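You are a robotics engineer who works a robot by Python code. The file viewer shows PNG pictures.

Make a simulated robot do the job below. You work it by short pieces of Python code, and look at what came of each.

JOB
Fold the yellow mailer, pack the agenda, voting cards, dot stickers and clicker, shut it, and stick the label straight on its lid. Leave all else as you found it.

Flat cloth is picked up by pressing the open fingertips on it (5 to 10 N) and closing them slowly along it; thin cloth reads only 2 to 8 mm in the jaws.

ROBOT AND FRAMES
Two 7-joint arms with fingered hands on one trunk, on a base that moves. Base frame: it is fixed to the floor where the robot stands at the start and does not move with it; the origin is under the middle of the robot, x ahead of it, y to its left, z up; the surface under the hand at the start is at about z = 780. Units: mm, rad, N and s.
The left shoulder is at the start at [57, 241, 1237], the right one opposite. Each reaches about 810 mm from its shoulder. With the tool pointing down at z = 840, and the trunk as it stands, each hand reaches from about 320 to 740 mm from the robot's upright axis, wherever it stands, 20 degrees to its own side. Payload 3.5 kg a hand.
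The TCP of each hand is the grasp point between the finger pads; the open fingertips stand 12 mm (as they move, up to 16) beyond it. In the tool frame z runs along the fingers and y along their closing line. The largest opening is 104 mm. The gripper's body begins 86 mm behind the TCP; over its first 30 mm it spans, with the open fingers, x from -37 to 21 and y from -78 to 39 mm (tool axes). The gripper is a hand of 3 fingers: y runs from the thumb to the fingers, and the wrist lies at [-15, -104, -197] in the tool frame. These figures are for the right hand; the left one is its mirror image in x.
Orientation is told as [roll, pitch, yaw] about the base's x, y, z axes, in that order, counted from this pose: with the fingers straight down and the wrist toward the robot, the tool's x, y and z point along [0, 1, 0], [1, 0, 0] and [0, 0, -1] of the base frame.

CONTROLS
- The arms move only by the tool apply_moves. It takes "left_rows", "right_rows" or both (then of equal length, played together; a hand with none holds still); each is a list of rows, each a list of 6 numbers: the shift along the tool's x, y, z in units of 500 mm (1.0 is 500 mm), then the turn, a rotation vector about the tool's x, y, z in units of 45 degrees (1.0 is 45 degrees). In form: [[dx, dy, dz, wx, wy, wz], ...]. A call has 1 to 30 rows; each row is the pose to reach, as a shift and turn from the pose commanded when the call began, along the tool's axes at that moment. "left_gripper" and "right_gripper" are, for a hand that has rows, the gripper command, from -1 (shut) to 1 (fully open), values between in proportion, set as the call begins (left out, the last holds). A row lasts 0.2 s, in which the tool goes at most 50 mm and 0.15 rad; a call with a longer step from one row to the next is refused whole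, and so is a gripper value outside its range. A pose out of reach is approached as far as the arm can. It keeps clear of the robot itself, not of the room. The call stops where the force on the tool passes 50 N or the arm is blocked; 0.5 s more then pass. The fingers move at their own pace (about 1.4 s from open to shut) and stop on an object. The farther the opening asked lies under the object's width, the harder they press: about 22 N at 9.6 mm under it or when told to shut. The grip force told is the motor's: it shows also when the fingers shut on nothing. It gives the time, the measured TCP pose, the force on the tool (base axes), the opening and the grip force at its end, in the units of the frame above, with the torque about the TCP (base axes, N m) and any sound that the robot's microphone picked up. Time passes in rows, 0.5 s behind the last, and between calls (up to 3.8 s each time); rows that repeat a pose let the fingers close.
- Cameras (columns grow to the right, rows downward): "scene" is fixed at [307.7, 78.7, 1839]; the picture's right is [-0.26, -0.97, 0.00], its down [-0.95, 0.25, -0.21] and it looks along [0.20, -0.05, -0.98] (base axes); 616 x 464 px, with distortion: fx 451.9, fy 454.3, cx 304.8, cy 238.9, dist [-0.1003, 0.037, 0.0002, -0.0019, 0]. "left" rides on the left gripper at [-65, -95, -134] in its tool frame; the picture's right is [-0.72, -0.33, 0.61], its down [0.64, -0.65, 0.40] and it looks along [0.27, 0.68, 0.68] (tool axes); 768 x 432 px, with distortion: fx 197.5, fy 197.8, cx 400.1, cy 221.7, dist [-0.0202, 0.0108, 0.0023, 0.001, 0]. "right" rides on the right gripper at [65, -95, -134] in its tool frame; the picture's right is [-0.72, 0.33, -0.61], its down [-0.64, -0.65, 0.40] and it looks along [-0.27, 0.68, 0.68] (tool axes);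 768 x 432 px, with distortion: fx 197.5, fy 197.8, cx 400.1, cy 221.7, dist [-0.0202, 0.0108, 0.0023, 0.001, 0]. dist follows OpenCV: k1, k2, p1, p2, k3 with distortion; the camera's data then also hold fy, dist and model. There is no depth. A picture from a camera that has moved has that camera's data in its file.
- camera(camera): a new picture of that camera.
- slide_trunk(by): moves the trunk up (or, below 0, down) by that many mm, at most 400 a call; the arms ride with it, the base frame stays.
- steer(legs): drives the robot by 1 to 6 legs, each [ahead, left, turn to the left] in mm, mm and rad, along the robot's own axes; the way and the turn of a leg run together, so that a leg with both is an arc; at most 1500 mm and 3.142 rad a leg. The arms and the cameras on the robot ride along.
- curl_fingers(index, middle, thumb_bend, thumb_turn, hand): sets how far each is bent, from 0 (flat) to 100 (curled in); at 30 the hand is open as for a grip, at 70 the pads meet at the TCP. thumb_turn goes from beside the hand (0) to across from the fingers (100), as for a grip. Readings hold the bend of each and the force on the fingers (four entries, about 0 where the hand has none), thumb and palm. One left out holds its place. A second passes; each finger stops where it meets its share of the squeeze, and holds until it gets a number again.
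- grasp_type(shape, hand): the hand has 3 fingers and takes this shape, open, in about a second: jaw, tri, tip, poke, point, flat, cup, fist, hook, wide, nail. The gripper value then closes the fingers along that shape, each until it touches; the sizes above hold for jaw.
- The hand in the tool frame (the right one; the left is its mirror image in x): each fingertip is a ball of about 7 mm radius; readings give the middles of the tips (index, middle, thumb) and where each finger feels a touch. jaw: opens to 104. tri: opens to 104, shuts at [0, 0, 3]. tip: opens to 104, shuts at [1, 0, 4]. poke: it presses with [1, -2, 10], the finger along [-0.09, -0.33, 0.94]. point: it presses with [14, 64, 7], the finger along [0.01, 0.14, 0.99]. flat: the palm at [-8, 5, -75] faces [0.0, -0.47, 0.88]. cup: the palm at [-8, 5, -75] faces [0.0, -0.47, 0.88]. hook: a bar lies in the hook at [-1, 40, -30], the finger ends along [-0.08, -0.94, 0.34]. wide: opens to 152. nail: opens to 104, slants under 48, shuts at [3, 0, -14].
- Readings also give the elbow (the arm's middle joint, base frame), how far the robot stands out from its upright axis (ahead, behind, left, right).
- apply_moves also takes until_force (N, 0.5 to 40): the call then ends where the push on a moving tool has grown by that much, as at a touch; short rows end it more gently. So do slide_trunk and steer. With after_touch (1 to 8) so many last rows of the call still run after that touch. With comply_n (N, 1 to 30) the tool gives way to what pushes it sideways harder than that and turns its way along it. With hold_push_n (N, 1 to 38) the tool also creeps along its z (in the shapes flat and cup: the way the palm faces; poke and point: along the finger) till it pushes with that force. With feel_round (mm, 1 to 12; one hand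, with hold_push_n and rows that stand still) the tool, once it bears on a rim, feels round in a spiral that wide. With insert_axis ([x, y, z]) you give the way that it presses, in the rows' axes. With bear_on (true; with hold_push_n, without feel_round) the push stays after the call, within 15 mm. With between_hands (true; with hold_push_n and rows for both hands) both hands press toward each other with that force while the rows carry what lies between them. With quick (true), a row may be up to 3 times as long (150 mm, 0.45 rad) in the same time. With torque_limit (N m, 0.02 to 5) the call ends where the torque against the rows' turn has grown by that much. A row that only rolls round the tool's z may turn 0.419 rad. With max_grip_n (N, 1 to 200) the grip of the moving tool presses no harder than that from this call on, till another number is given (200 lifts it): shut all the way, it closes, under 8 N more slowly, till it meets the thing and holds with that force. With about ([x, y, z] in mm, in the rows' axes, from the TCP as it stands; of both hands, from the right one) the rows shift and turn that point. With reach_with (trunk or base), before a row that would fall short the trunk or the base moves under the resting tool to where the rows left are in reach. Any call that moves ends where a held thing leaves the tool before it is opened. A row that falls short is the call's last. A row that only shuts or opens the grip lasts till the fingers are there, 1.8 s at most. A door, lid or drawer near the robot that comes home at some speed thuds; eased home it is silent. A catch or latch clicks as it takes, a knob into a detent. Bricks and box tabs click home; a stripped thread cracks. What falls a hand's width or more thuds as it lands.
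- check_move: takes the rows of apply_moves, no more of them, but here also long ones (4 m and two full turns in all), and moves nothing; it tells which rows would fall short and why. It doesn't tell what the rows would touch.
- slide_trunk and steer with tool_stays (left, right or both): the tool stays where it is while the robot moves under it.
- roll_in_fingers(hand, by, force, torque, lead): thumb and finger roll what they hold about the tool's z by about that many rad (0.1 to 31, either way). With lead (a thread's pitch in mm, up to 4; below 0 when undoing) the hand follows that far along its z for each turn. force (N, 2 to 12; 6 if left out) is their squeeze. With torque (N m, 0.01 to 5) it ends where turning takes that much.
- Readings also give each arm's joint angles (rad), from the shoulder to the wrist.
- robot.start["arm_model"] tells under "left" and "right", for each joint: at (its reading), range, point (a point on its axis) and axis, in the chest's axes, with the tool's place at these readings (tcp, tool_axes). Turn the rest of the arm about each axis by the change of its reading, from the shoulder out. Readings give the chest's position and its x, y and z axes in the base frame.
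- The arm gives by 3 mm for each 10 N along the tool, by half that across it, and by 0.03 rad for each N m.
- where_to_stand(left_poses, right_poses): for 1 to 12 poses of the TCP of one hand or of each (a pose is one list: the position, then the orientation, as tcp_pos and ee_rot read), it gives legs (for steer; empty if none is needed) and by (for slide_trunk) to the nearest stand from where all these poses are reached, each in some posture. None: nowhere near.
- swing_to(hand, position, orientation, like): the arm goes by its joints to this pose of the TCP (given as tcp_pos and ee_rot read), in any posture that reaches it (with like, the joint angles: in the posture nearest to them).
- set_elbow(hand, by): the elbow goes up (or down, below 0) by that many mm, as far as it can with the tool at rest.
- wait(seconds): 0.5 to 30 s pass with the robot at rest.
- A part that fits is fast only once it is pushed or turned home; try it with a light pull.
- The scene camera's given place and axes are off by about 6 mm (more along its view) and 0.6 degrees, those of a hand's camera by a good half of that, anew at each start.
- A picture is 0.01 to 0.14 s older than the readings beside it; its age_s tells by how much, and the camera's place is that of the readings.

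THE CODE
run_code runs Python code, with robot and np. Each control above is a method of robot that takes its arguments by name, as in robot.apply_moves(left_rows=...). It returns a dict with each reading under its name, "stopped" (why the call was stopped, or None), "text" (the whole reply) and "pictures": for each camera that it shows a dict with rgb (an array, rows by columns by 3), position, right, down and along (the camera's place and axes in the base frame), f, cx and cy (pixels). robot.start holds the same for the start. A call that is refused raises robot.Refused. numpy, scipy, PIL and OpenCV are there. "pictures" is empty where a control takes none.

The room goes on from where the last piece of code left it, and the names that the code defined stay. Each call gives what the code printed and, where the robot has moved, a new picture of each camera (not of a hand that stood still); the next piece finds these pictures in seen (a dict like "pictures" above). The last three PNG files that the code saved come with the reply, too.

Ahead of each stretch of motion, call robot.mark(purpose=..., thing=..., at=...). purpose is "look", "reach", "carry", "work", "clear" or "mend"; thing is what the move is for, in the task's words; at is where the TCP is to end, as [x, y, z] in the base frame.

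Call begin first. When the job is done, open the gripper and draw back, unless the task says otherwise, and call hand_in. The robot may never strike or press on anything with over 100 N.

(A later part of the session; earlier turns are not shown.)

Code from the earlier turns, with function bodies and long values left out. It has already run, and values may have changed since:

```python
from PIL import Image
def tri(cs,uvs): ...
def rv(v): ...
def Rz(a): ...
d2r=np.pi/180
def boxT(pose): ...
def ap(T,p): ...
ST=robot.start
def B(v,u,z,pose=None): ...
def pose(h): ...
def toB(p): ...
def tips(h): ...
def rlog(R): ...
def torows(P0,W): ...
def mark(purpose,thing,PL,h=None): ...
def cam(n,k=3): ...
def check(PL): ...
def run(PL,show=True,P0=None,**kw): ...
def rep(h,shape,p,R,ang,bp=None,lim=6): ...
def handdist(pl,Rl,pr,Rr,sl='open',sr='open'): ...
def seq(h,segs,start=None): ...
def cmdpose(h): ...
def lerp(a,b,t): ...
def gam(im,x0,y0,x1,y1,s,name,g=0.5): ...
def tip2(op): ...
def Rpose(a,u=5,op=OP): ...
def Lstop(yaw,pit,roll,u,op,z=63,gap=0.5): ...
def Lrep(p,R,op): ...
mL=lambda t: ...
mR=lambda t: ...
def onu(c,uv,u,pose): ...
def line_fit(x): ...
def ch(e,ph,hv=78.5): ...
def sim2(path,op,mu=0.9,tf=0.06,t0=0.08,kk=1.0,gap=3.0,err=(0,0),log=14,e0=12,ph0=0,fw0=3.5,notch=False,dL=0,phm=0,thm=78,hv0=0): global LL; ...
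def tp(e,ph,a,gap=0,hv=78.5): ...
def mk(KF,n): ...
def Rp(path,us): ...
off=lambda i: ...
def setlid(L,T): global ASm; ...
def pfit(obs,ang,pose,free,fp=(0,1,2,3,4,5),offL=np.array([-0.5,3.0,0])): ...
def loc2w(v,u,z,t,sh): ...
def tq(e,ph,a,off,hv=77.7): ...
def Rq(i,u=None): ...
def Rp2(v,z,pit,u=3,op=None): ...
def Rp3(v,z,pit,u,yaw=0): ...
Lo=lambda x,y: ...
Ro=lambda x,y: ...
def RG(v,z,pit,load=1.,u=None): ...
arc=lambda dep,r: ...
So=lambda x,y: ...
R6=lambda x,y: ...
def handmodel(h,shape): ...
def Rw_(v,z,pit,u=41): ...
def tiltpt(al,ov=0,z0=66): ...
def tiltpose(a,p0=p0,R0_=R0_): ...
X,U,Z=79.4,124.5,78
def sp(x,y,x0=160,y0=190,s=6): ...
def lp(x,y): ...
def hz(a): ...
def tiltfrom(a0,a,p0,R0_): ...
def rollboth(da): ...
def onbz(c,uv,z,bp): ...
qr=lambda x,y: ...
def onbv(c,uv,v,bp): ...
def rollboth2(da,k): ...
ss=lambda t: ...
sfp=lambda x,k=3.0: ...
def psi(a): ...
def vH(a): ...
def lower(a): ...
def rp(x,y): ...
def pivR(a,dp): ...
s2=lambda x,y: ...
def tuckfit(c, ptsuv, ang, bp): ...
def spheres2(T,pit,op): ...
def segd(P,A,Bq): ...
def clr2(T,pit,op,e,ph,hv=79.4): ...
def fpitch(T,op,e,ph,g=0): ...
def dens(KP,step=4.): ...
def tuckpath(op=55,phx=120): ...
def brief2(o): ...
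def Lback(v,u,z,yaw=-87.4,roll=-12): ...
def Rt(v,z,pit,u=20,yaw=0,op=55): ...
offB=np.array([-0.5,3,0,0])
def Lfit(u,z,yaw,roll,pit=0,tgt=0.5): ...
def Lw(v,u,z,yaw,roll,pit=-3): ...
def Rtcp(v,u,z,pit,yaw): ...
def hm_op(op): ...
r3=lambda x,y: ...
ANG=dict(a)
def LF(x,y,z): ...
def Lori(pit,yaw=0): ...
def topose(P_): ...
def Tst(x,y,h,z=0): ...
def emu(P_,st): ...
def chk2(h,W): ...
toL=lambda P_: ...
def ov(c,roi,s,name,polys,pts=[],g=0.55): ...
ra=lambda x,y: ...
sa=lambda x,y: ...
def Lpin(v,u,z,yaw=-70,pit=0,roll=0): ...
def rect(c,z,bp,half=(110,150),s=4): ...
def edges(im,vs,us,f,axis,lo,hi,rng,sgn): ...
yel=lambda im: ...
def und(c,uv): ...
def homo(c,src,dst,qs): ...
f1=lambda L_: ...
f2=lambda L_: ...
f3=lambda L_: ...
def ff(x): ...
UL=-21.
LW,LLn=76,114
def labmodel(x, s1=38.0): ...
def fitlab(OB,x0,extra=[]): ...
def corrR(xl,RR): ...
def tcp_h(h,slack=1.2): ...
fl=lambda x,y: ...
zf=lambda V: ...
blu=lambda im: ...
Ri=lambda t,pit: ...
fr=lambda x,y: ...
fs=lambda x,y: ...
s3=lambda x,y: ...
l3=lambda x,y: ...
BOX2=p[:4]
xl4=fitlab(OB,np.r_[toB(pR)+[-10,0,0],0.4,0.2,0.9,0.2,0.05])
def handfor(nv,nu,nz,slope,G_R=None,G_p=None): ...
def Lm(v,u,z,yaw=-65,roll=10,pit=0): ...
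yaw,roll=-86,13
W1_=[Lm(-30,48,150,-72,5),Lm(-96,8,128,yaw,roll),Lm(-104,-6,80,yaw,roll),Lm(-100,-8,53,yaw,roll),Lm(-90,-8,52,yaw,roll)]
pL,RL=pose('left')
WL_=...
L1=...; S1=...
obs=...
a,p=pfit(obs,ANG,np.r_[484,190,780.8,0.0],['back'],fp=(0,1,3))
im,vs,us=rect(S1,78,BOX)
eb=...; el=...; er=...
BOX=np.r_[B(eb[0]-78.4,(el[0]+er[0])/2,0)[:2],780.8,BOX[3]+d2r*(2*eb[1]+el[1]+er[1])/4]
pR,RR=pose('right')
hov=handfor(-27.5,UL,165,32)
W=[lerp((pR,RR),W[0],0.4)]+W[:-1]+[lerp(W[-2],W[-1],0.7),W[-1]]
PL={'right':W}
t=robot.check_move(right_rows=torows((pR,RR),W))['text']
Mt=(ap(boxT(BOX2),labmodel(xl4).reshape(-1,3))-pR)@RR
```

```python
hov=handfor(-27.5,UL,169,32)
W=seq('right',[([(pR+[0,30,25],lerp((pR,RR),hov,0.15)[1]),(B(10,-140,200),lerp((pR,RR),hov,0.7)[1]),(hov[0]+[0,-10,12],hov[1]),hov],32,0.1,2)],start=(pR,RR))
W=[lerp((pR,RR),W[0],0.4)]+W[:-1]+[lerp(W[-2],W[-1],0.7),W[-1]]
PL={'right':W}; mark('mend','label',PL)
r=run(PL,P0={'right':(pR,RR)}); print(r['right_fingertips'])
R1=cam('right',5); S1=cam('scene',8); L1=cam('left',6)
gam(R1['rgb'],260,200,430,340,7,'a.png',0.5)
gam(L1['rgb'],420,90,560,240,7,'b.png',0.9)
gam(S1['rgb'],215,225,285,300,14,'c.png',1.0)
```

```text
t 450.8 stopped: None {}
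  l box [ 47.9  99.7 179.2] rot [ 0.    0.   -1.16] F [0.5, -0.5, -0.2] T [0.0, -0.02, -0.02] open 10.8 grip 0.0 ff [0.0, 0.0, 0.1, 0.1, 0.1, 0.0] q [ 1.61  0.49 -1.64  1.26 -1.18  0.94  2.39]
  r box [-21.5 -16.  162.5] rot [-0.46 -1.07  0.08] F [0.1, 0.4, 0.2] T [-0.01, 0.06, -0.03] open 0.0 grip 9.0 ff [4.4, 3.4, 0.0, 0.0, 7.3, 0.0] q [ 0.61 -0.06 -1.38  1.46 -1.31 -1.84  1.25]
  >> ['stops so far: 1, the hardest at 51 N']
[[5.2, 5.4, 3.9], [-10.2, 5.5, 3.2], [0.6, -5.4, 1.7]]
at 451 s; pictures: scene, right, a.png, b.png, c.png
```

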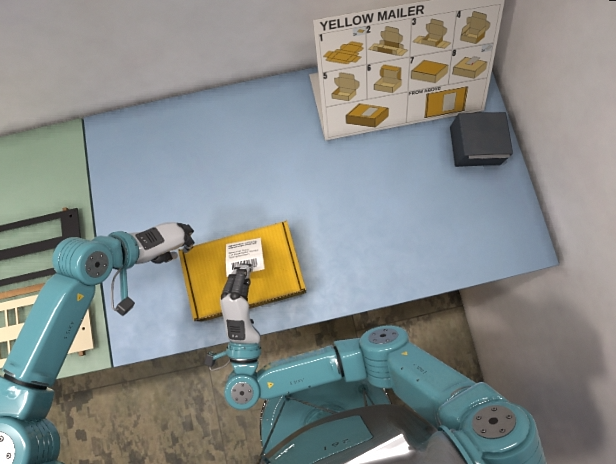

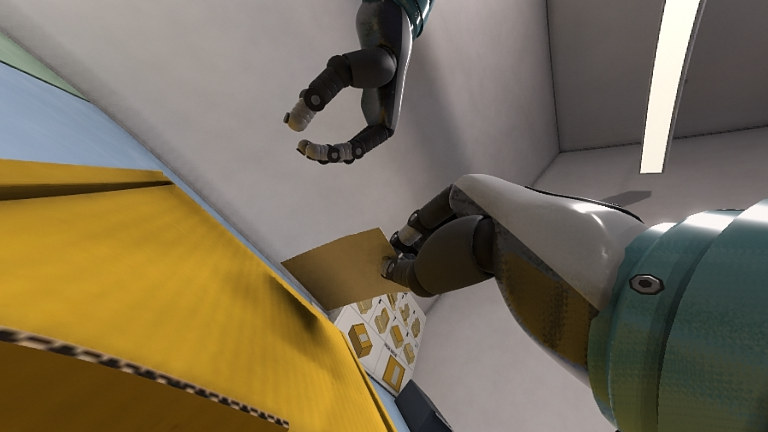

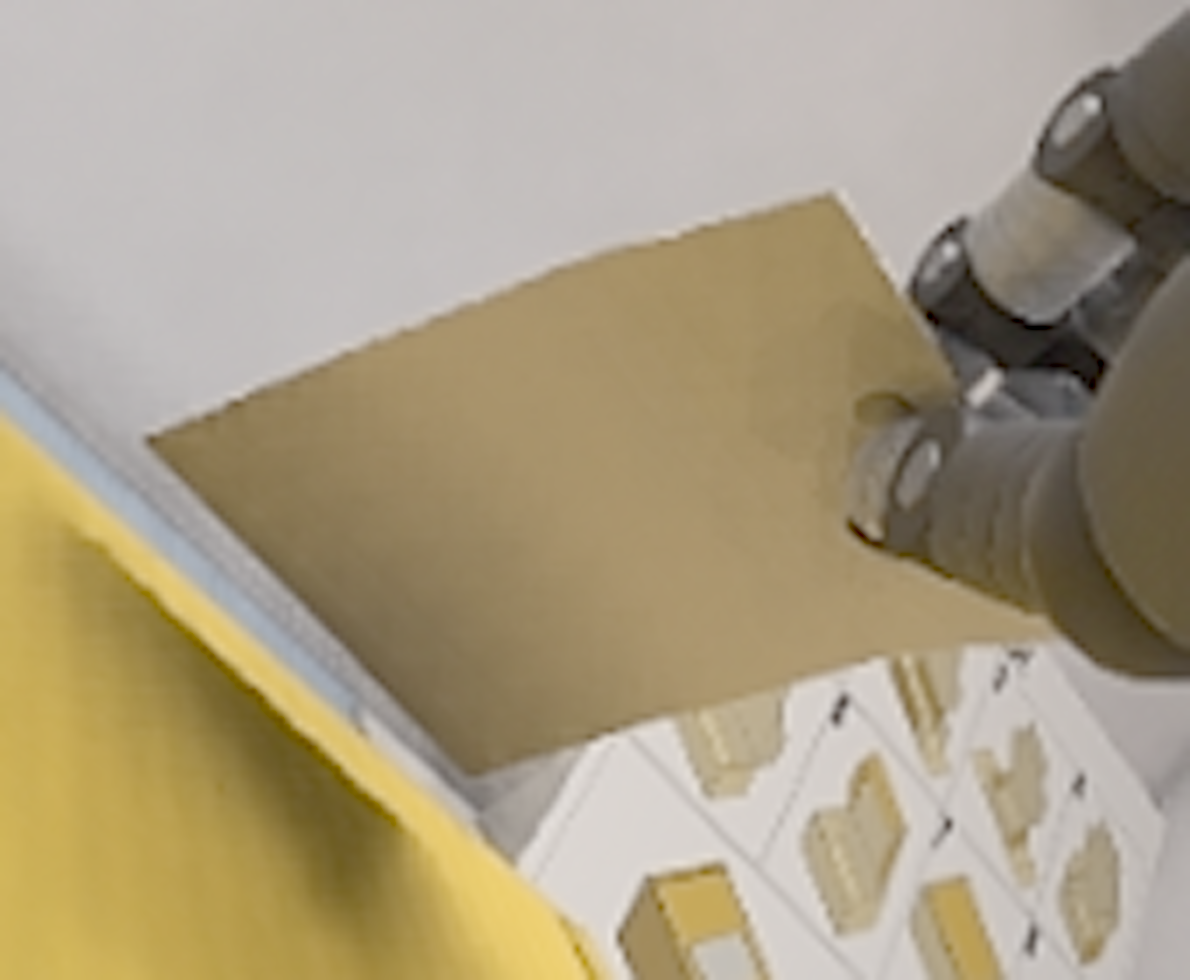

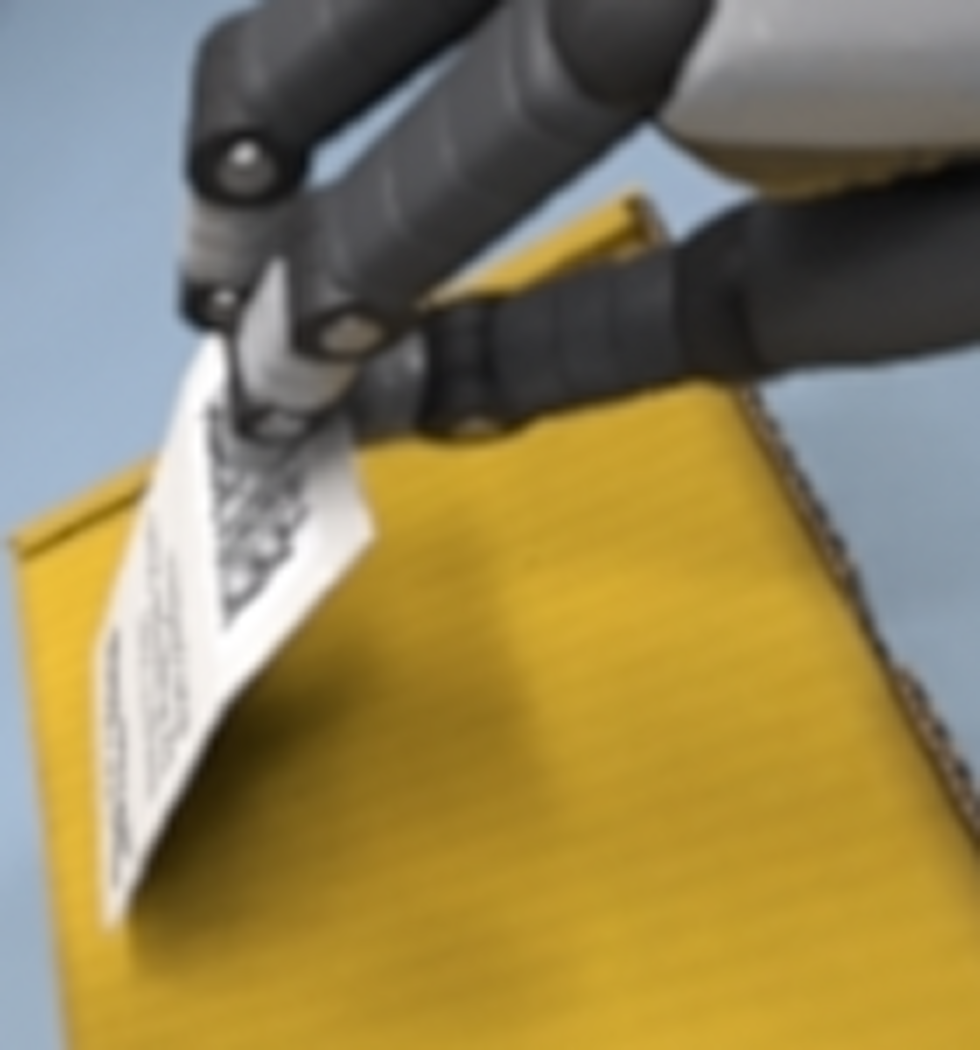

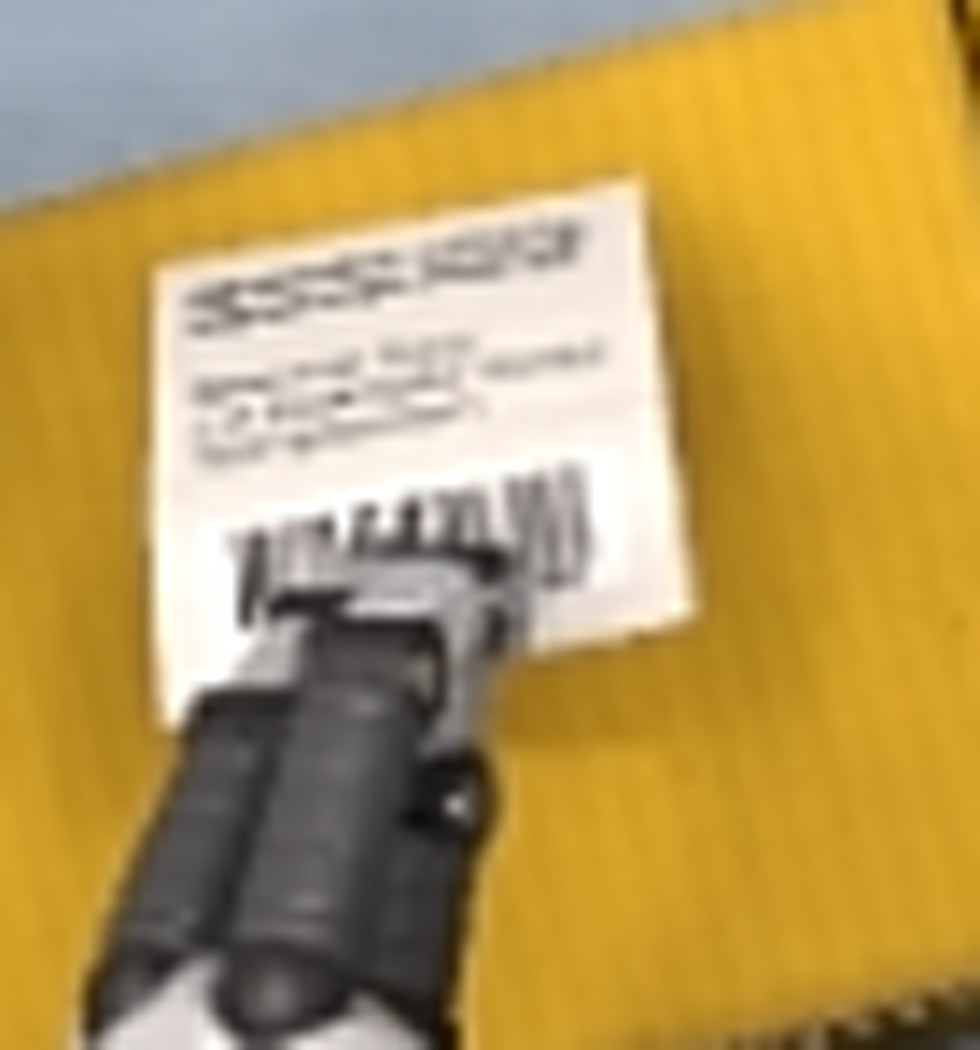

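```python
fr=lambda x,y:(260+x/7-0.5,200+y/7-0.5); fl=lambda x,y:(420+x/7-0.5,90+y/7-0.5); fs=lambda x,y:(215+x/14-0.5,225+y/14-0.5)
Lc=dict(L1); Lc['position']=np.array(L1['position'])-np.array([-0.5,3,0])
OB={'NL':[(R1,fr(835,190)),(Lc,fl(377,537)),(S1,fs(163,733))],
    'FL':[(R1,fr(143,438)),(Lc,fl(108,936)),(S1,fs(152,270))],
    'FR':[(R1,fr(474,779)),(Lc,fl(95,646)),(S1,fs(640,173))],
    'NR':[(S1,fs(698,616))],'KL':[(R1,fr(580,263)),(Lc,fl(228,705))]}
xl5=fitlab(OB,np.r_[-28,-21,168,0,0,0.56,0.2,0.08]); print(labmodel(xl5).round(1))
im,vs,us=rect(S1,labmodel(xl5)[3,:,2].mean(),BOX)
print('far edge',edges(im,vs,us,blu,'v',46,68,range(-50,11,4),1),'lid back',edges(rect(S1,78,BOX)[0],vs,us,yel,'v',70,92,range(-100,81,10),1))
print('L lid back',edges(rect(Lc,78.4,BOX)[0],vs,us,yel,'v',70,92,range(-100,101,10),1))
```

```text
near centre [-24.9 -17.9 167.7] yaw,roll,slope,b1,b2 [-3.8  0.8 36.3  7.4  7. ] res 2.3
[[[-22.4  20.1 168.3]
  [-27.5 -55.8 167.2]]

 [[  8.2  18.3 145.7]
  [  3.1 -57.5 144.7]]

 [[ 35.6  16.9 119.5]
  [ 30.5 -58.9 118.4]]

 [[ 59.6  15.7  90.1]
  [ 54.5 -60.1  89. ]]]
far edge (55.2, 0.29) lid back (78.5, 0.1)
L lid back (77.7, 0.11)
at 451 s; pictures: none, as the robot has not moved
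```

```python
im,vs,us=rect(S1,89.5,BOX)
Image.fromarray(im[:, 350:950].clip(0,255).astype(np.uint8)).save('a.png')
g=blu(im); k=np.nonzero((vs>46)&(vs<68))[0]
for u in range(-54,15,8):
    j=np.argmin(abs(us-u)); pr=g[k][:,j-6:j+7].mean(1); print(u,round(float(vs[k][np.argmax(pr>(pr[:5].mean()+pr[-5:].mean())/2)]),1),pr[::8].round(0))
```

```text
-54 55.0 [ 49.  47.  45.  45.  47.  56. 105. 183. 211. 217. 219.]
-46 56.2 [ 46.  44.  43.  45.  49.  61. 121. 203. 194. 145. 137.]
-38 56.5 [ 48.  46.  45.  45.  50.  81. 153. 205. 172. 161. 173.]
-30 58.0 [ 46.  44.  45.  46.  58. 109. 185. 196. 156. 187. 143.]
-22 58.0 [ 48.  45.  45.  48.  69. 128. 198. 207. 192. 199. 182.]
-14 58.5 [ 47.  45.  46.  52.  83. 153. 204. 168. 177. 149. 147.]
-6 58.5 [ 46.  44.  44.  53.  97. 171. 206. 145. 196. 164. 189.]
2 59.5 [ 42.  41.  43.  66. 128. 196. 206. 129. 196. 157. 184.]
10 60.2 [ 40.  39.  45.  80. 152. 201. 172. 124. 163. 152. 194.]
at 451 s; pictures: a.png
```

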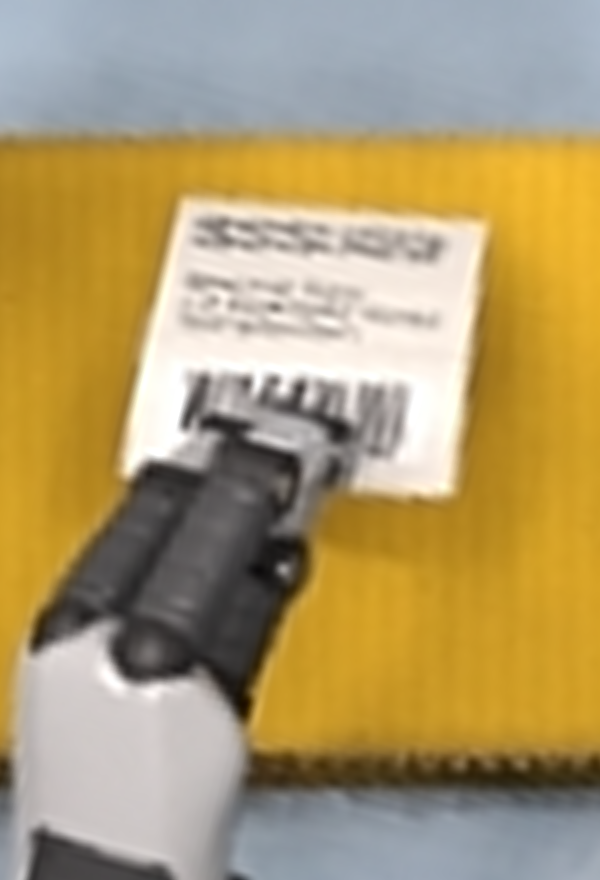

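```python
pR,RR=pose('right')
xl5[3]=-4.0*d2r
Rl=Rz(BOX[3])@Rz(xl5[3])@rv([xl5[4],0,0])@rv([0,xl5[5],0]); G_R=RR.T@Rl; G_p=RR.T@(B(*xl5[:3])-pR)
SL=33
M0=labmodel(np.r_[0,0,0,0,0,SL*d2r,9.5*d2r,5.5*d2r]).mean(1); far=np.array([57.5,UL,78.6]); n_land=far-M0[3]; print(n_land.round(1))
tgt=handfor(*(n_land+[0,0,7]),SL)
W=seq('right',[([tgt],6,0.04,0)],start=(pR,RR)); PL={'right':W}; mark('mend','label',PL)
r=run(PL,P0={'right':(pR,RR)}); print(r['right_fingertips'])
R1=cam('right',5); S1=cam('scene',8); L1=cam('left',6)
gam(R1['rgb'],260,200,430,340,7,'a.png',0.5)
gam(L1['rgb'],420,90,560,240,7,'b.png',0.9)
gam(S1['rgb'],215,225,285,300,14,'c.png',1.0)
```

```text
[-27.8 -21.  153.2]
t 452.1 stopped: None {}
  l box [ 48.2 100.  178.7] rot [ 0.   -0.   -1.16] F [-0.3, -0.6, 0.2] T [-0.04, -0.03, -0.02] open 10.8 grip 0.0 ff [0.1, 0.1, 0.0, 0.1, 0.1, 0.0] q [ 1.61  0.49 -1.64  1.26 -1.18  0.94  2.39]
  r box [-24.4 -19.8 153.7] rot [-0.51 -1.12  0.18] F [0.1, -0.4, -0.3] T [-0.02, -0.01, 0.0] open 0.0 grip 9.4 ff [4.4, 3.1, 0.1, 0.0, 7.2, 0.0] q [ 0.56 -0.01 -1.38  1.47 -1.39 -1.77  1.3 ]
  >> ['stops so far: 1, the hardest at 51 N']
[[5.2, 5.4, 3.9], [-10.4, 4.7, 4.6], [0.5, -6.6, 2.7]]
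at 452 s; pictures: scene, right, a.png, b.png, c.png
```

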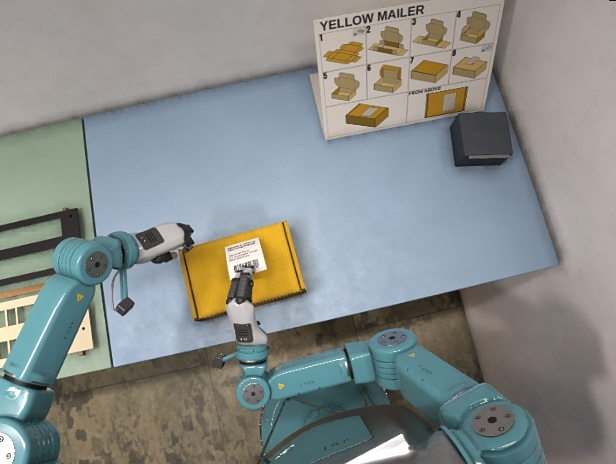

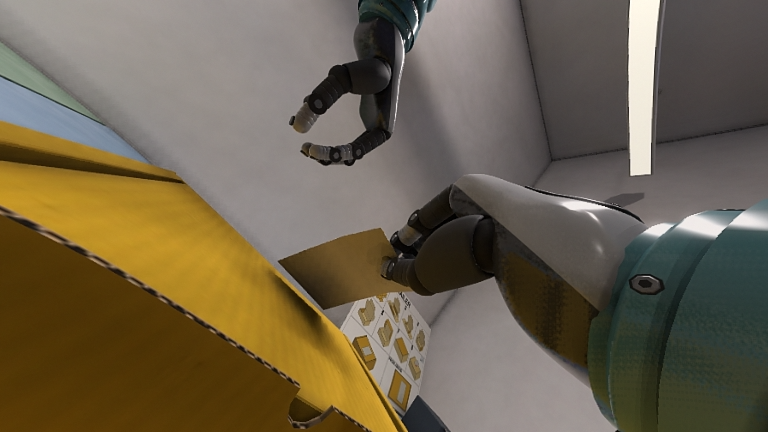

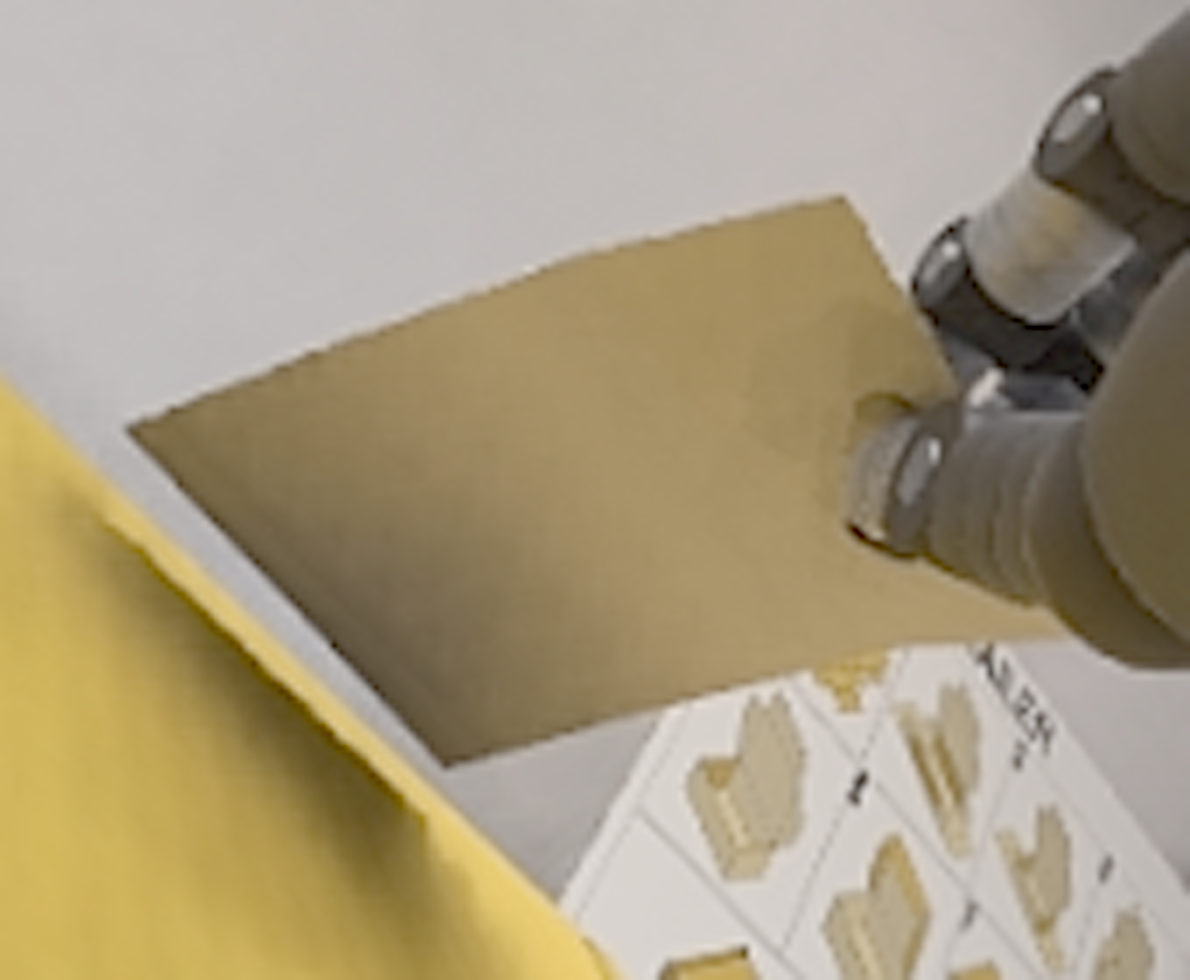

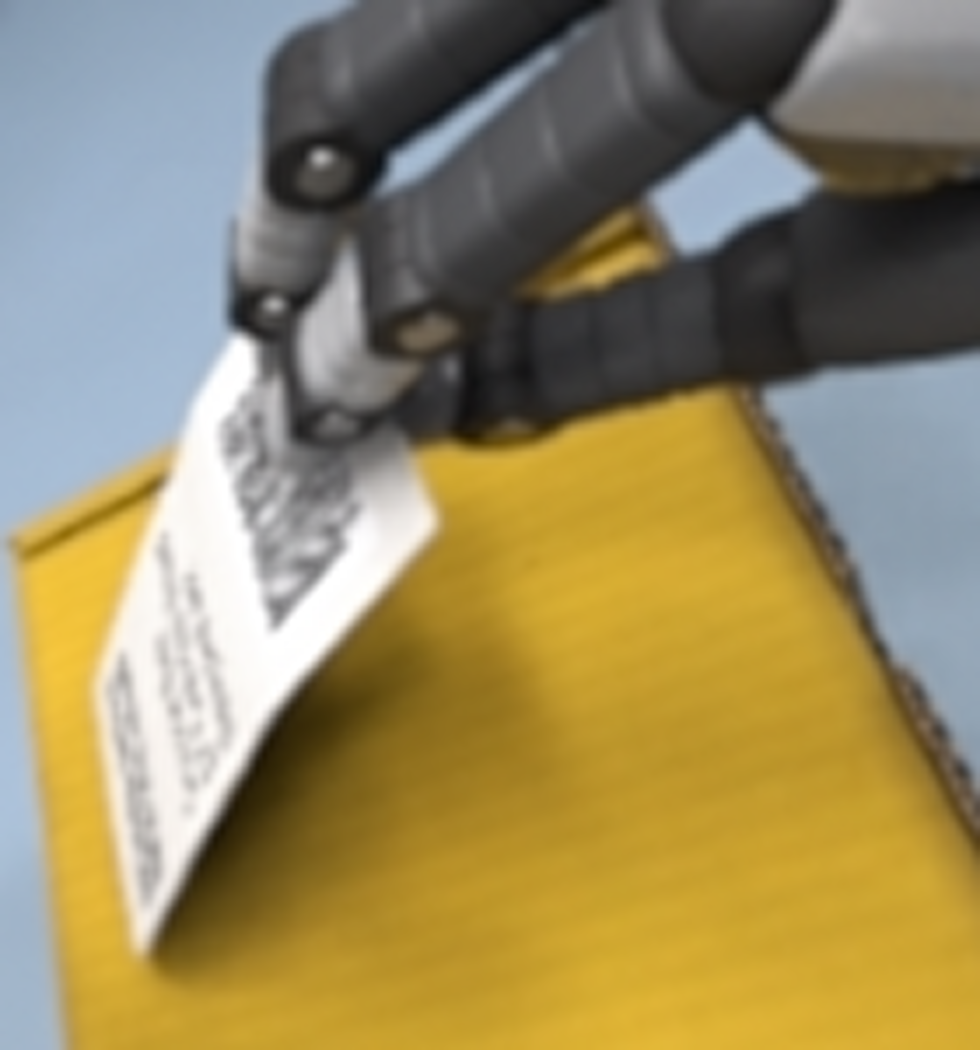

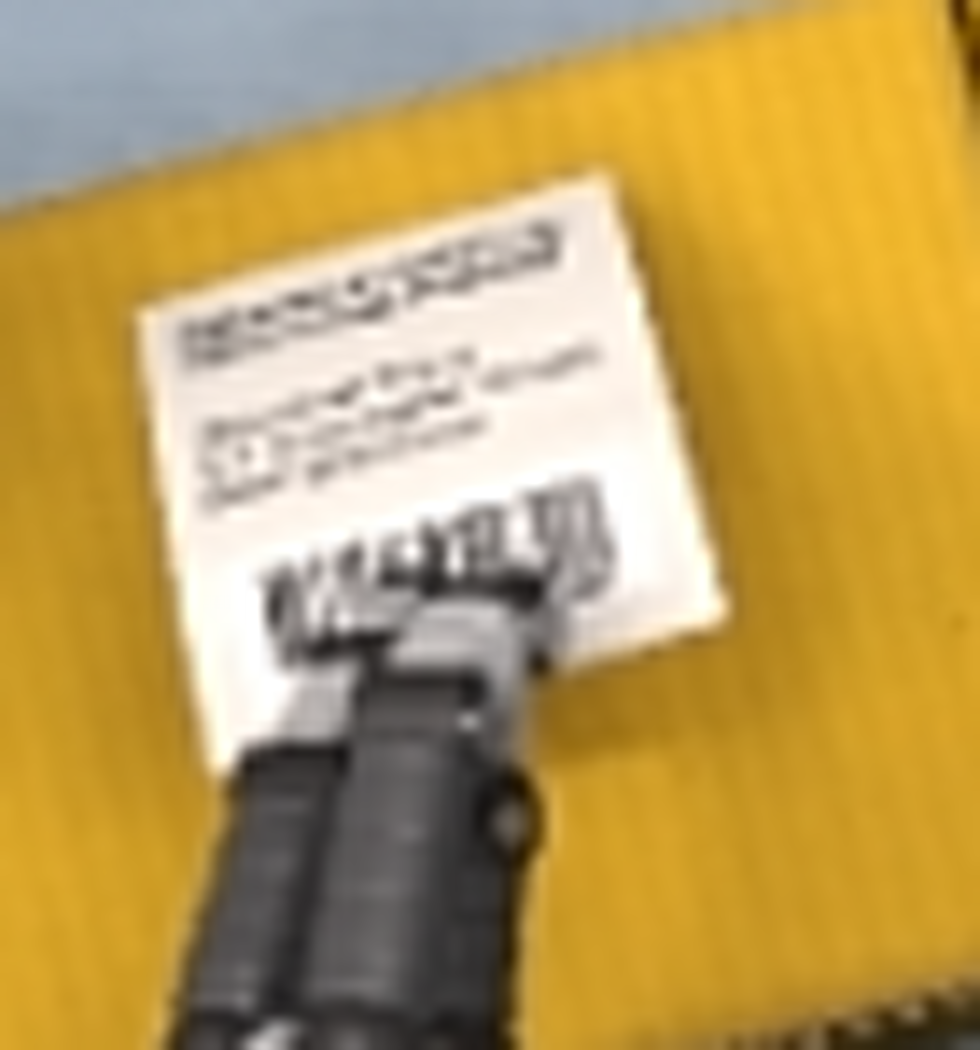

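```python
print(BOX, G_R, G_p)
print(pose('right'),pose('left'))
```

```text
[479.262 190.772 780.8     0.001] [[ 0.343  0.939 -0.031]
 [-0.139  0.083  0.987]
 [ 0.929 -0.334  0.159]] [-3.898  2.856 -4.363]
(array([454.9, 170.9, 934.5]), array([[ 0.27 ,  0.429,  0.862],
       [ 0.939,  0.08 , -0.334],
       [-0.212,  0.9  , -0.381]])) (array([527.4, 290.8, 959.5]), array([[ 0.919,  0.395,  0.001],
       [ 0.395, -0.919, -0.002],
       [-0.   ,  0.002, -1.   ]]))
at 452 s; pictures: none, as the robot has not moved
```

```python
import copy
Lc=dict(L1); Lc['position']=np.array(L1['position'])-np.array([-0.5,3,0])
OB={'NL':[(R1,fr(843,194)),(Lc,fl(440,523)),(S1,fs(214,783))],
    'FL':[(R1,fr(122,429)),(Lc,fl(144,962)),(S1,fs(135,312))],
    'FR':[(R1,fr(447,771)),(Lc,fl(94,690)),(S1,fs(607,166))],
    'NR':[(S1,fs(731,620))],
    'KL':[(R1,fr(578,258)),(Lc,fl(275,718))]}
xl=fitlab(OB,[-28,-21,158,0,0,0.6,0.2,0.08])
M=labmodel(xl); print(M.round(1))
for k,o in OB.items():
    if len(o)>1:
        P=tri([c for c,_ in o],[uv for _,uv in o]); P=P[0] if isinstance(P,tuple) else P
        print(k,toB(P).round(1))
print(LW,LLn,SL,n_land,far,UL)
gam(R1['rgb'],200,130,520,400,3,'a.png',1.0); gam(L1['rgb'],380,60,640,280,4,'b.png',1.0); gam(S1['rgb'],180,190,330,330,7,'c.png',1.0)
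```

```text
near centre [-28.3 -22.1 159.3] yaw,roll,slope,b1,b2 [ 2.2  1.3 33.   8.   8.9] res 1.4
[[[-29.8  15.9 160.1]
  [-26.9 -60.  158.4]]

 [[  2.   17.6 139.4]
  [  4.9 -58.4 137.7]]

 [[ 30.6  19.2 114.4]
  [ 33.5 -56.7 112.7]]

 [[ 55.   20.8  85.4]
  [ 57.9 -55.1  83.7]]]
NL [-30.1  16.1 160.4]
FL [54.7 21.1 86.2]
FR [ 58.3 -55.3  83.5]
KL [  3.   17.5 138.7]
76 114 33 [-27.813 -21.    153.208] [ 57.5 -21.   78.6] -21.0
at 452 s; pictures: a.png, b.png, c.png
```

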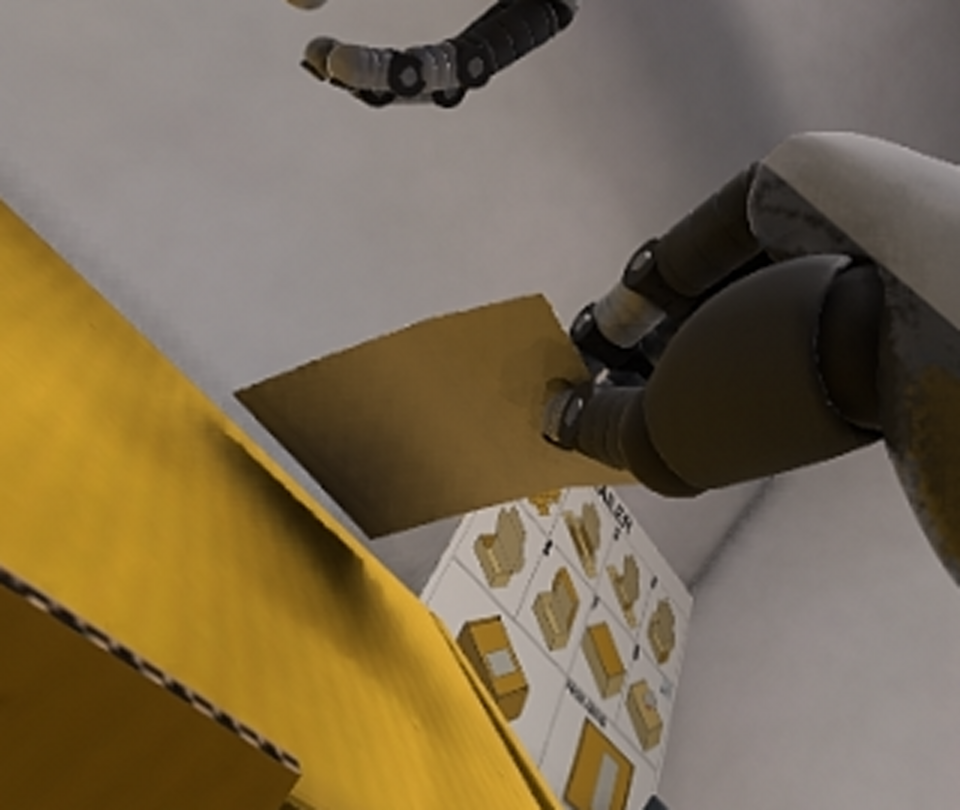

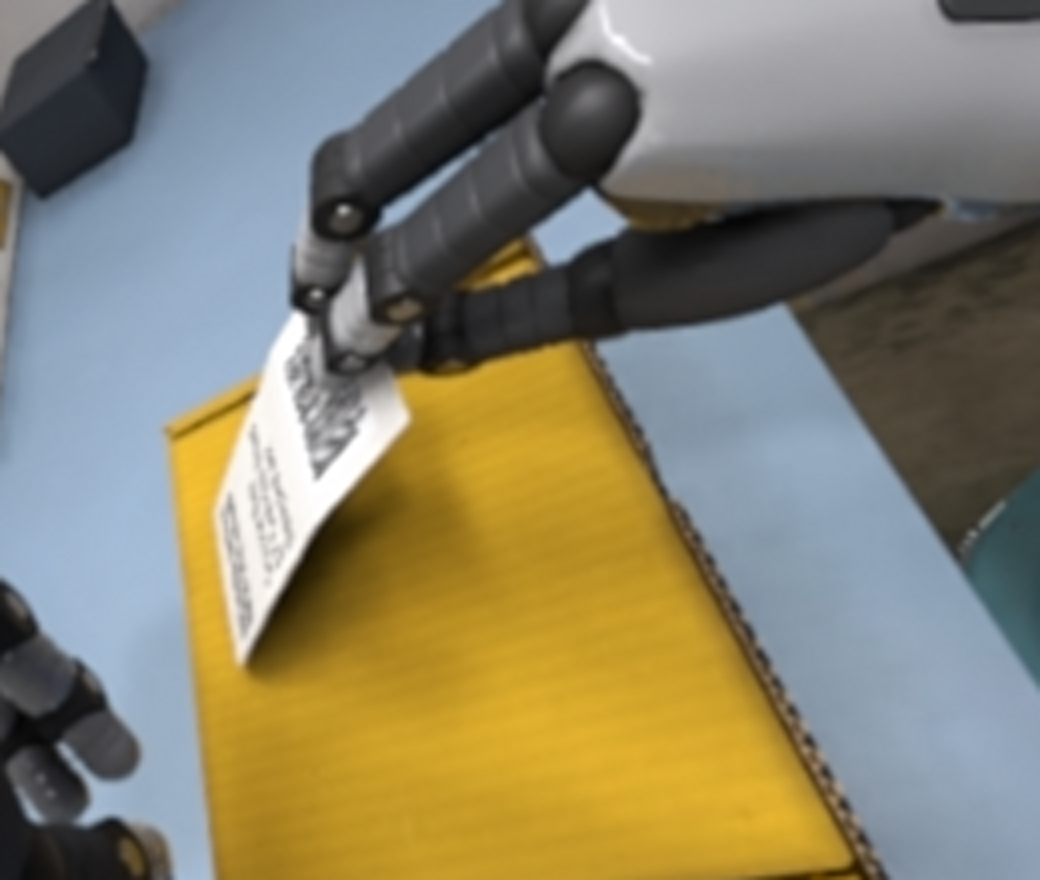

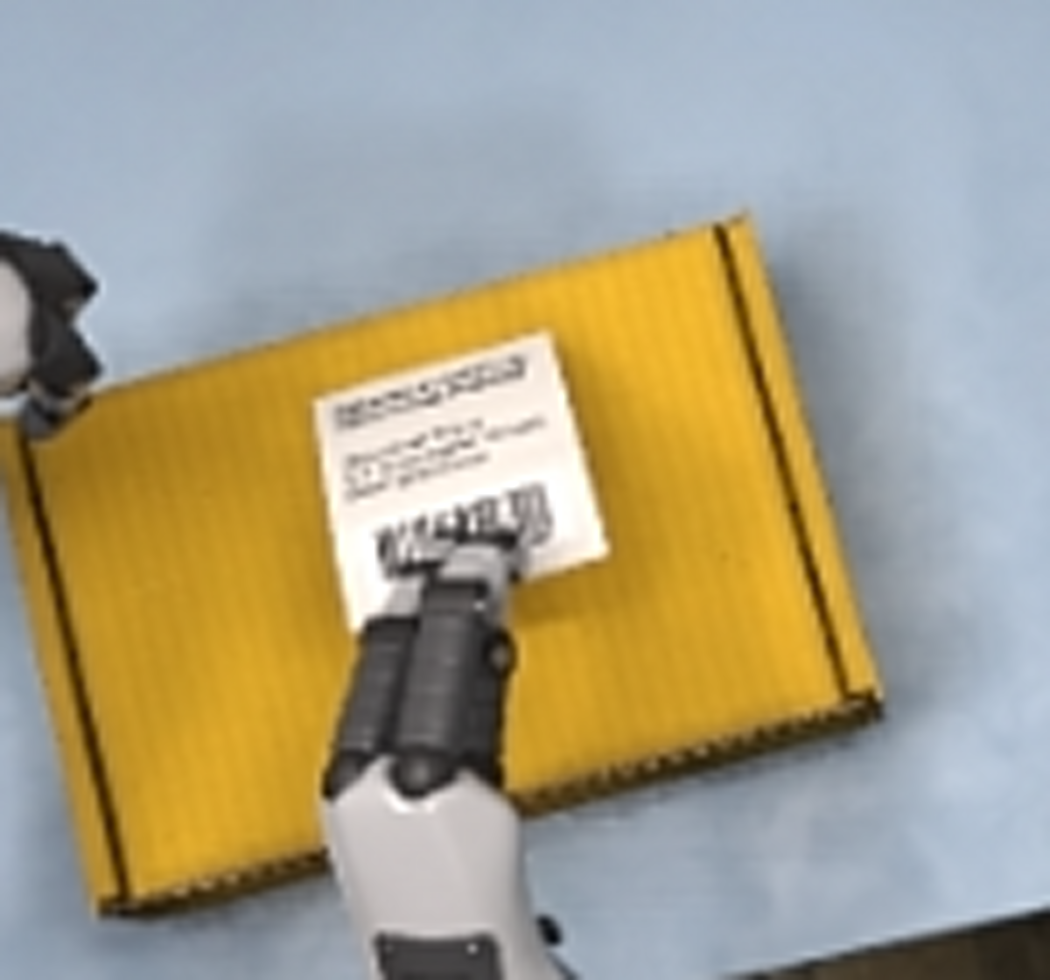

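```python
pR,RR=pose('right')
Rl=Rz(BOX[3])@Rz(xl[3])@rv([xl[4],0,0])@rv([0,xl[5],0]); G_R=RR.T@Rl; G_p=RR.T@(B(*xl[:3])-pR)
print(G_R.round(3),G_p.round(2))
print('cmd',cmdpose('right')[0].round(1),'meas',pR, np.degrees(rlog(cmdpose('right')[1].T@RR)).round(2))
print('cmdL',cmdpose('left')[0].round(1),pose('left')[0])
print(ANG)
# hinge-1 path
FARV=57.5
def nearfor(h,slack=0.4,slope=33):
    v1=FARV-np.sqrt(76**2-h**2)+slack
    return (v1-38*np.cos(slope*d2r),UL,78.6+h+38*np.sin(slope*d2r))
for h in (53.5,48,40,30,22,16,13,10):
    n=nearfor(h); p,R=handfor(*n,33); print(h,np.round(n,1),toB(p).round(1),rep('right',0,p,R,ANG,BOX,lim=16) if h<25 else '')
print(tips('right'), [toB(t).round(1) for t in tips('right')])
print({k:v for k,v in ST.items() if 'force' in k or 'open' in k or 'touch' in k or 'bend' in k})
```

```text
[[ 0.384  0.923 -0.028]
 [-0.128  0.083  0.988]
 [ 0.914 -0.376  0.15 ]] [-4.34  3.14 -4.78]
cmd [454.9 170.9 934.5] meas [454.9 170.9 934.5] [0. 0. 0.]
cmdL [527.4 290.8 959.5] [527.4 290.8 959.5]
{'front': 91, 'feL': 90, 'feR': 90, 'back': 90, 'lid': 91, 'beR': 90, 'sideR': 90, 'inR': 90, 'wingR': 87, 'tuck': 90, 'beL': 90, 'sideL': 90, 'stripL': 90, 'inL': 90, 'stripR': 90, 'wingL': 87}
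53.5 [-27.9 -21.  152.8] [-23.9 -19.1 147.2] 
48 [-32.9 -21.  147.3] [-28.9 -19.1 141.7] 
40 [-38.6 -21.  139.3] [-34.6 -19.1 133.7] 
30 [-43.8 -21.  129.3] [-39.8 -19.1 123.7] 
22 [-46.7 -21.  121.3] [-42.7 -19.1 115.7] {'front/thumb': 13.7}
16 [-48.3 -21.  115.3] [-44.2 -19.1 109.7] {'front/thumb': 7.9, 'lid/thumb': 11.7, 'tuck/thumb': 11.7}
13 [-48.8 -21.  112.3] [-44.8 -19.1 106.7] {'front/thumb': 5.1, 'lid/thumb': 8.7, 'tuck/thumb': 8.9}
10 [-49.3 -21.  109.3] [-45.3 -19.1 103.7] {'front/thumb': 2.3, 'lid/thumb': 5.7, 'tuck/thumb': 6.0}
[[461.985 174.91  936.766]
 [458.07  159.971 939.182]
 [454.529 169.939 927.426]] [array([-17.3, -15.8, 156. ]), array([-21.2, -30.8, 158.4]), array([-24.8, -20.8, 146.6])]
{'left_contact_force': [-0.3, -0.6, 0.2], 'left_opening': 10.8, 'left_grasp_force': 0.0, 'left_bend': [66.0, 65.0, 66.0, 100.0], 'left_finger forces': [0.1, 0.1, 0.0, 0.1, 0.1, 0.0], 'right_contact_force': [0.1, -0.4, -0.3], 'right_opening': 0.0, 'right_grasp_force': 9.4, 'right_bend': [70.0, 70.0, 70.0, 100.0], 'right_finger forces': [4.4, 3.1, 0.1, 0.0, 7.2, 0.0], 'left_mean force': [-0.99, 1.07, 8.25], 'right_mean force': [1.45, 0.15, -0.53], 'right_touch': [[8.3, 0.9, 2.8], [-10.1, 0.4, 3.4], [-0.3, 0.3, 2.7]], 'left_touch': [None, None, [-2.5, -16.5, 11.5]]}
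at 452 s; pictures: none, as the robot has not moved
```

```python
WR=[handfor(*nearfor(h),33) for h in (53.5,48,40,30,22,17)]
pR,RR=pose('right')
rowsR=seq('right',[(WR,7,0.03,1)])
print(len(rowsR))
WL=[Lpin(46,45,150,-68),Lpin(41,-15,118,-68),Lpin(41,-21,102,-68)]
rowsL=seq('left',[(WL,22,0.05,2)])
print(len(rowsL))
n=max(len(rowsR)+2,len(rowsL))
pad=lambda W,n,front=False,P0=None:([P0]*(n-len(W))+W) if front else W+[W[-1]]*(n-len(W))
PL={'right':pad(rowsR,n),'left':pad(rowsL,n,True,cmdpose('left'))}
for (pl,Rl_),(pr,Rr_) in zip(PL['left'],PL['right']):
    print(toB(pl).round(0),toB(pr).round(1),handdist(pl,Rl_,pr,Rr_,10,0))
print(check(PL))
pe,Re=WR[-1]
for dv,dz in ((0,0),(0,4),(-8,4),(-16,4),(-24,5),(-32,8),(-40,12)):
    print(dv,dz,rep('right',13,pe+[dv,0,dz],Re,ANG,BOX,lim=14))
```

```text
9
9
[ 48. 100. 179.] [-24.2 -19.6 151.7] (89.1, np.str_('index'), np.str_('index'))
[ 48. 100. 179.] [-24.5 -19.2 147.6] (89.0, np.str_('index'), np.str_('index'))
[ 48.  92. 175.] [-28.4 -19.1 142. ] (88.1, np.str_('index'), np.str_('index'))
[ 47.  77. 168.] [-32.6 -19.1 136.5] (83.7, np.str_('index'), np.str_('index'))
[ 46.  59. 160.] [-36.2 -19.1 130.6] (77.1, np.str_('index'), np.str_('index'))
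[ 45.  42. 152.] [-39.3 -19.1 124.4] (72.1, np.str_('index'), np.str_('index'))
[ 44.  24. 143.] [-41.8 -19.1 118. ] (67.5, np.str_('index'), np.str_('index'))
[ 43.   7. 134.] [-43.4 -19.1 113. ] (64.5, np.str_('index'), np.str_('index'))
[ 42.  -9. 123.] [-44.  -19.1 110.7] (57.4, np.str_('thumb'), np.str_('index'))
[ 41. -19. 112.] [-44.  -19.1 110.7] (52.3, np.str_('thumb'), np.str_('index'))
[ 41. -21. 106.] [-44.  -19.1 110.7] (50.4, np.str_('thumb'), np.str_('index'))
11 rows; every row is in reach
0 0 {'front/thumb': 6.8, 'lid/thumb': 10.0, 'tuck/thumb': 10.4}
0 4 {'front/thumb': 10.8}
-8 4 {'front/thumb': 11.0}
-16 4 {'front/thumb': 10.8}
-24 5 {'front/thumb': 13.8}
-32 8 {}
-40 12 {}
at 452 s; pictures: scene
```

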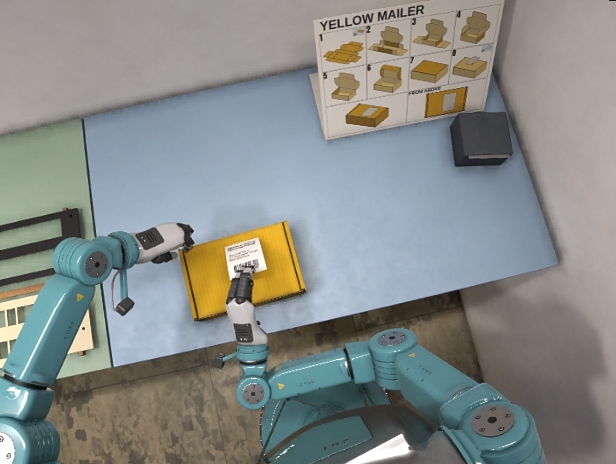

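```python
mark('carry','label',PL,'right'); r=run(PL)
print(toB(pose('right')[0]).round(1),toB(pose('left')[0]).round(1))
R1=cam('right',1) if False else None
```

```text
t 454.8 stopped: None {}
  l box [ 40.9 -19.5 104.8] rot [-0.    0.   -1.19] F [-0.4, 0.7, 0.2] T [0.01, 0.01, 0.0] open 10.8 grip 0.2 ff [0.0, 0.0, 0.0, 0.0, 0.0, 0.1] q [ 1.51  0.21 -1.72  1.16 -1.3   0.75  2.54]
  r box [-44.8 -19.7 110.3] rot [-0.56 -1.12  0.2 ] F [-0.5, 0.3, 0.3] T [-0.01, 0.02, 0.02] open 0.0 grip 9.1 ff [4.3, 3.0, 0.0, 0.1, 7.3, 0.0] q [ 0.53 -0.06 -1.45  1.3  -1.38 -1.86  1.41]
  >> ['stops so far: 1, the hardest at 51 N']
[-44.8 -19.7 110.3] [ 40.9 -19.5 104.8]
at 455 s; pictures: scene, right, left
```

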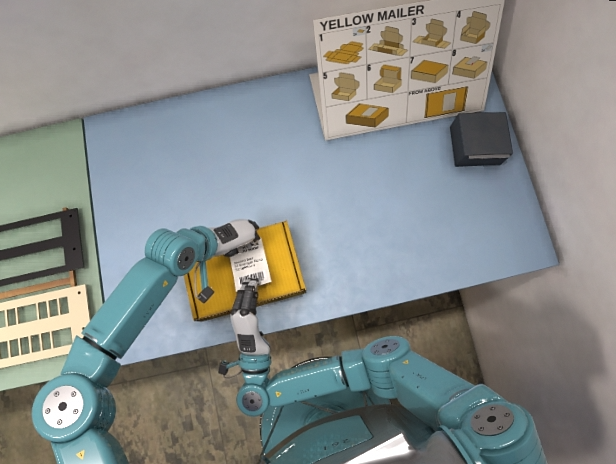

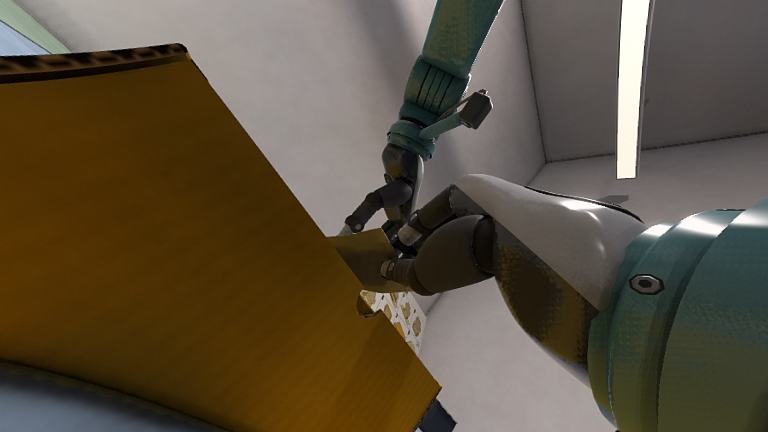

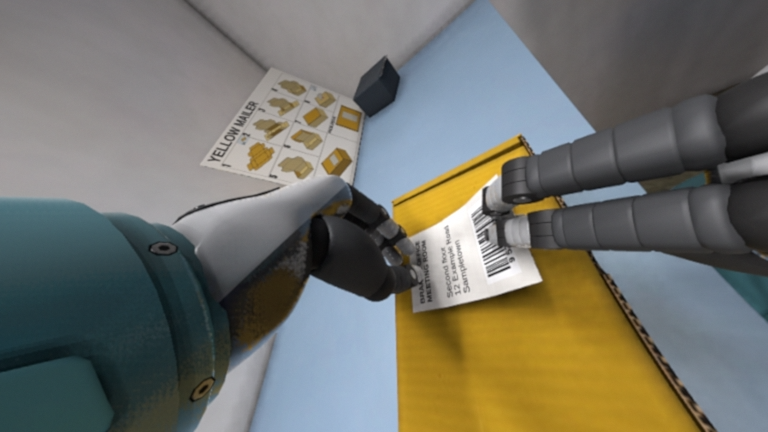

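```python
L1=cam('left',4); S1=cam('scene',4); R1=cam('right',2)
gam(L1['rgb'],380,120,620,340,4.5,'a.png',1.0); gam(S1['rgb'],180,200,330,330,7,'b.png',1.0)
im,vs,us=rect(L1,78.6,BOX)
from PIL import Image
Image.fromarray(im.astype('uint8')).save('c.png'); print(im.shape,vs[[0,-1]],us[[0,-1]])
```

```text
(880, 1200, 3) [ 110.   -109.75] [ 150.   -149.75]
at 455 s; pictures: a.png, b.png, c.png
```

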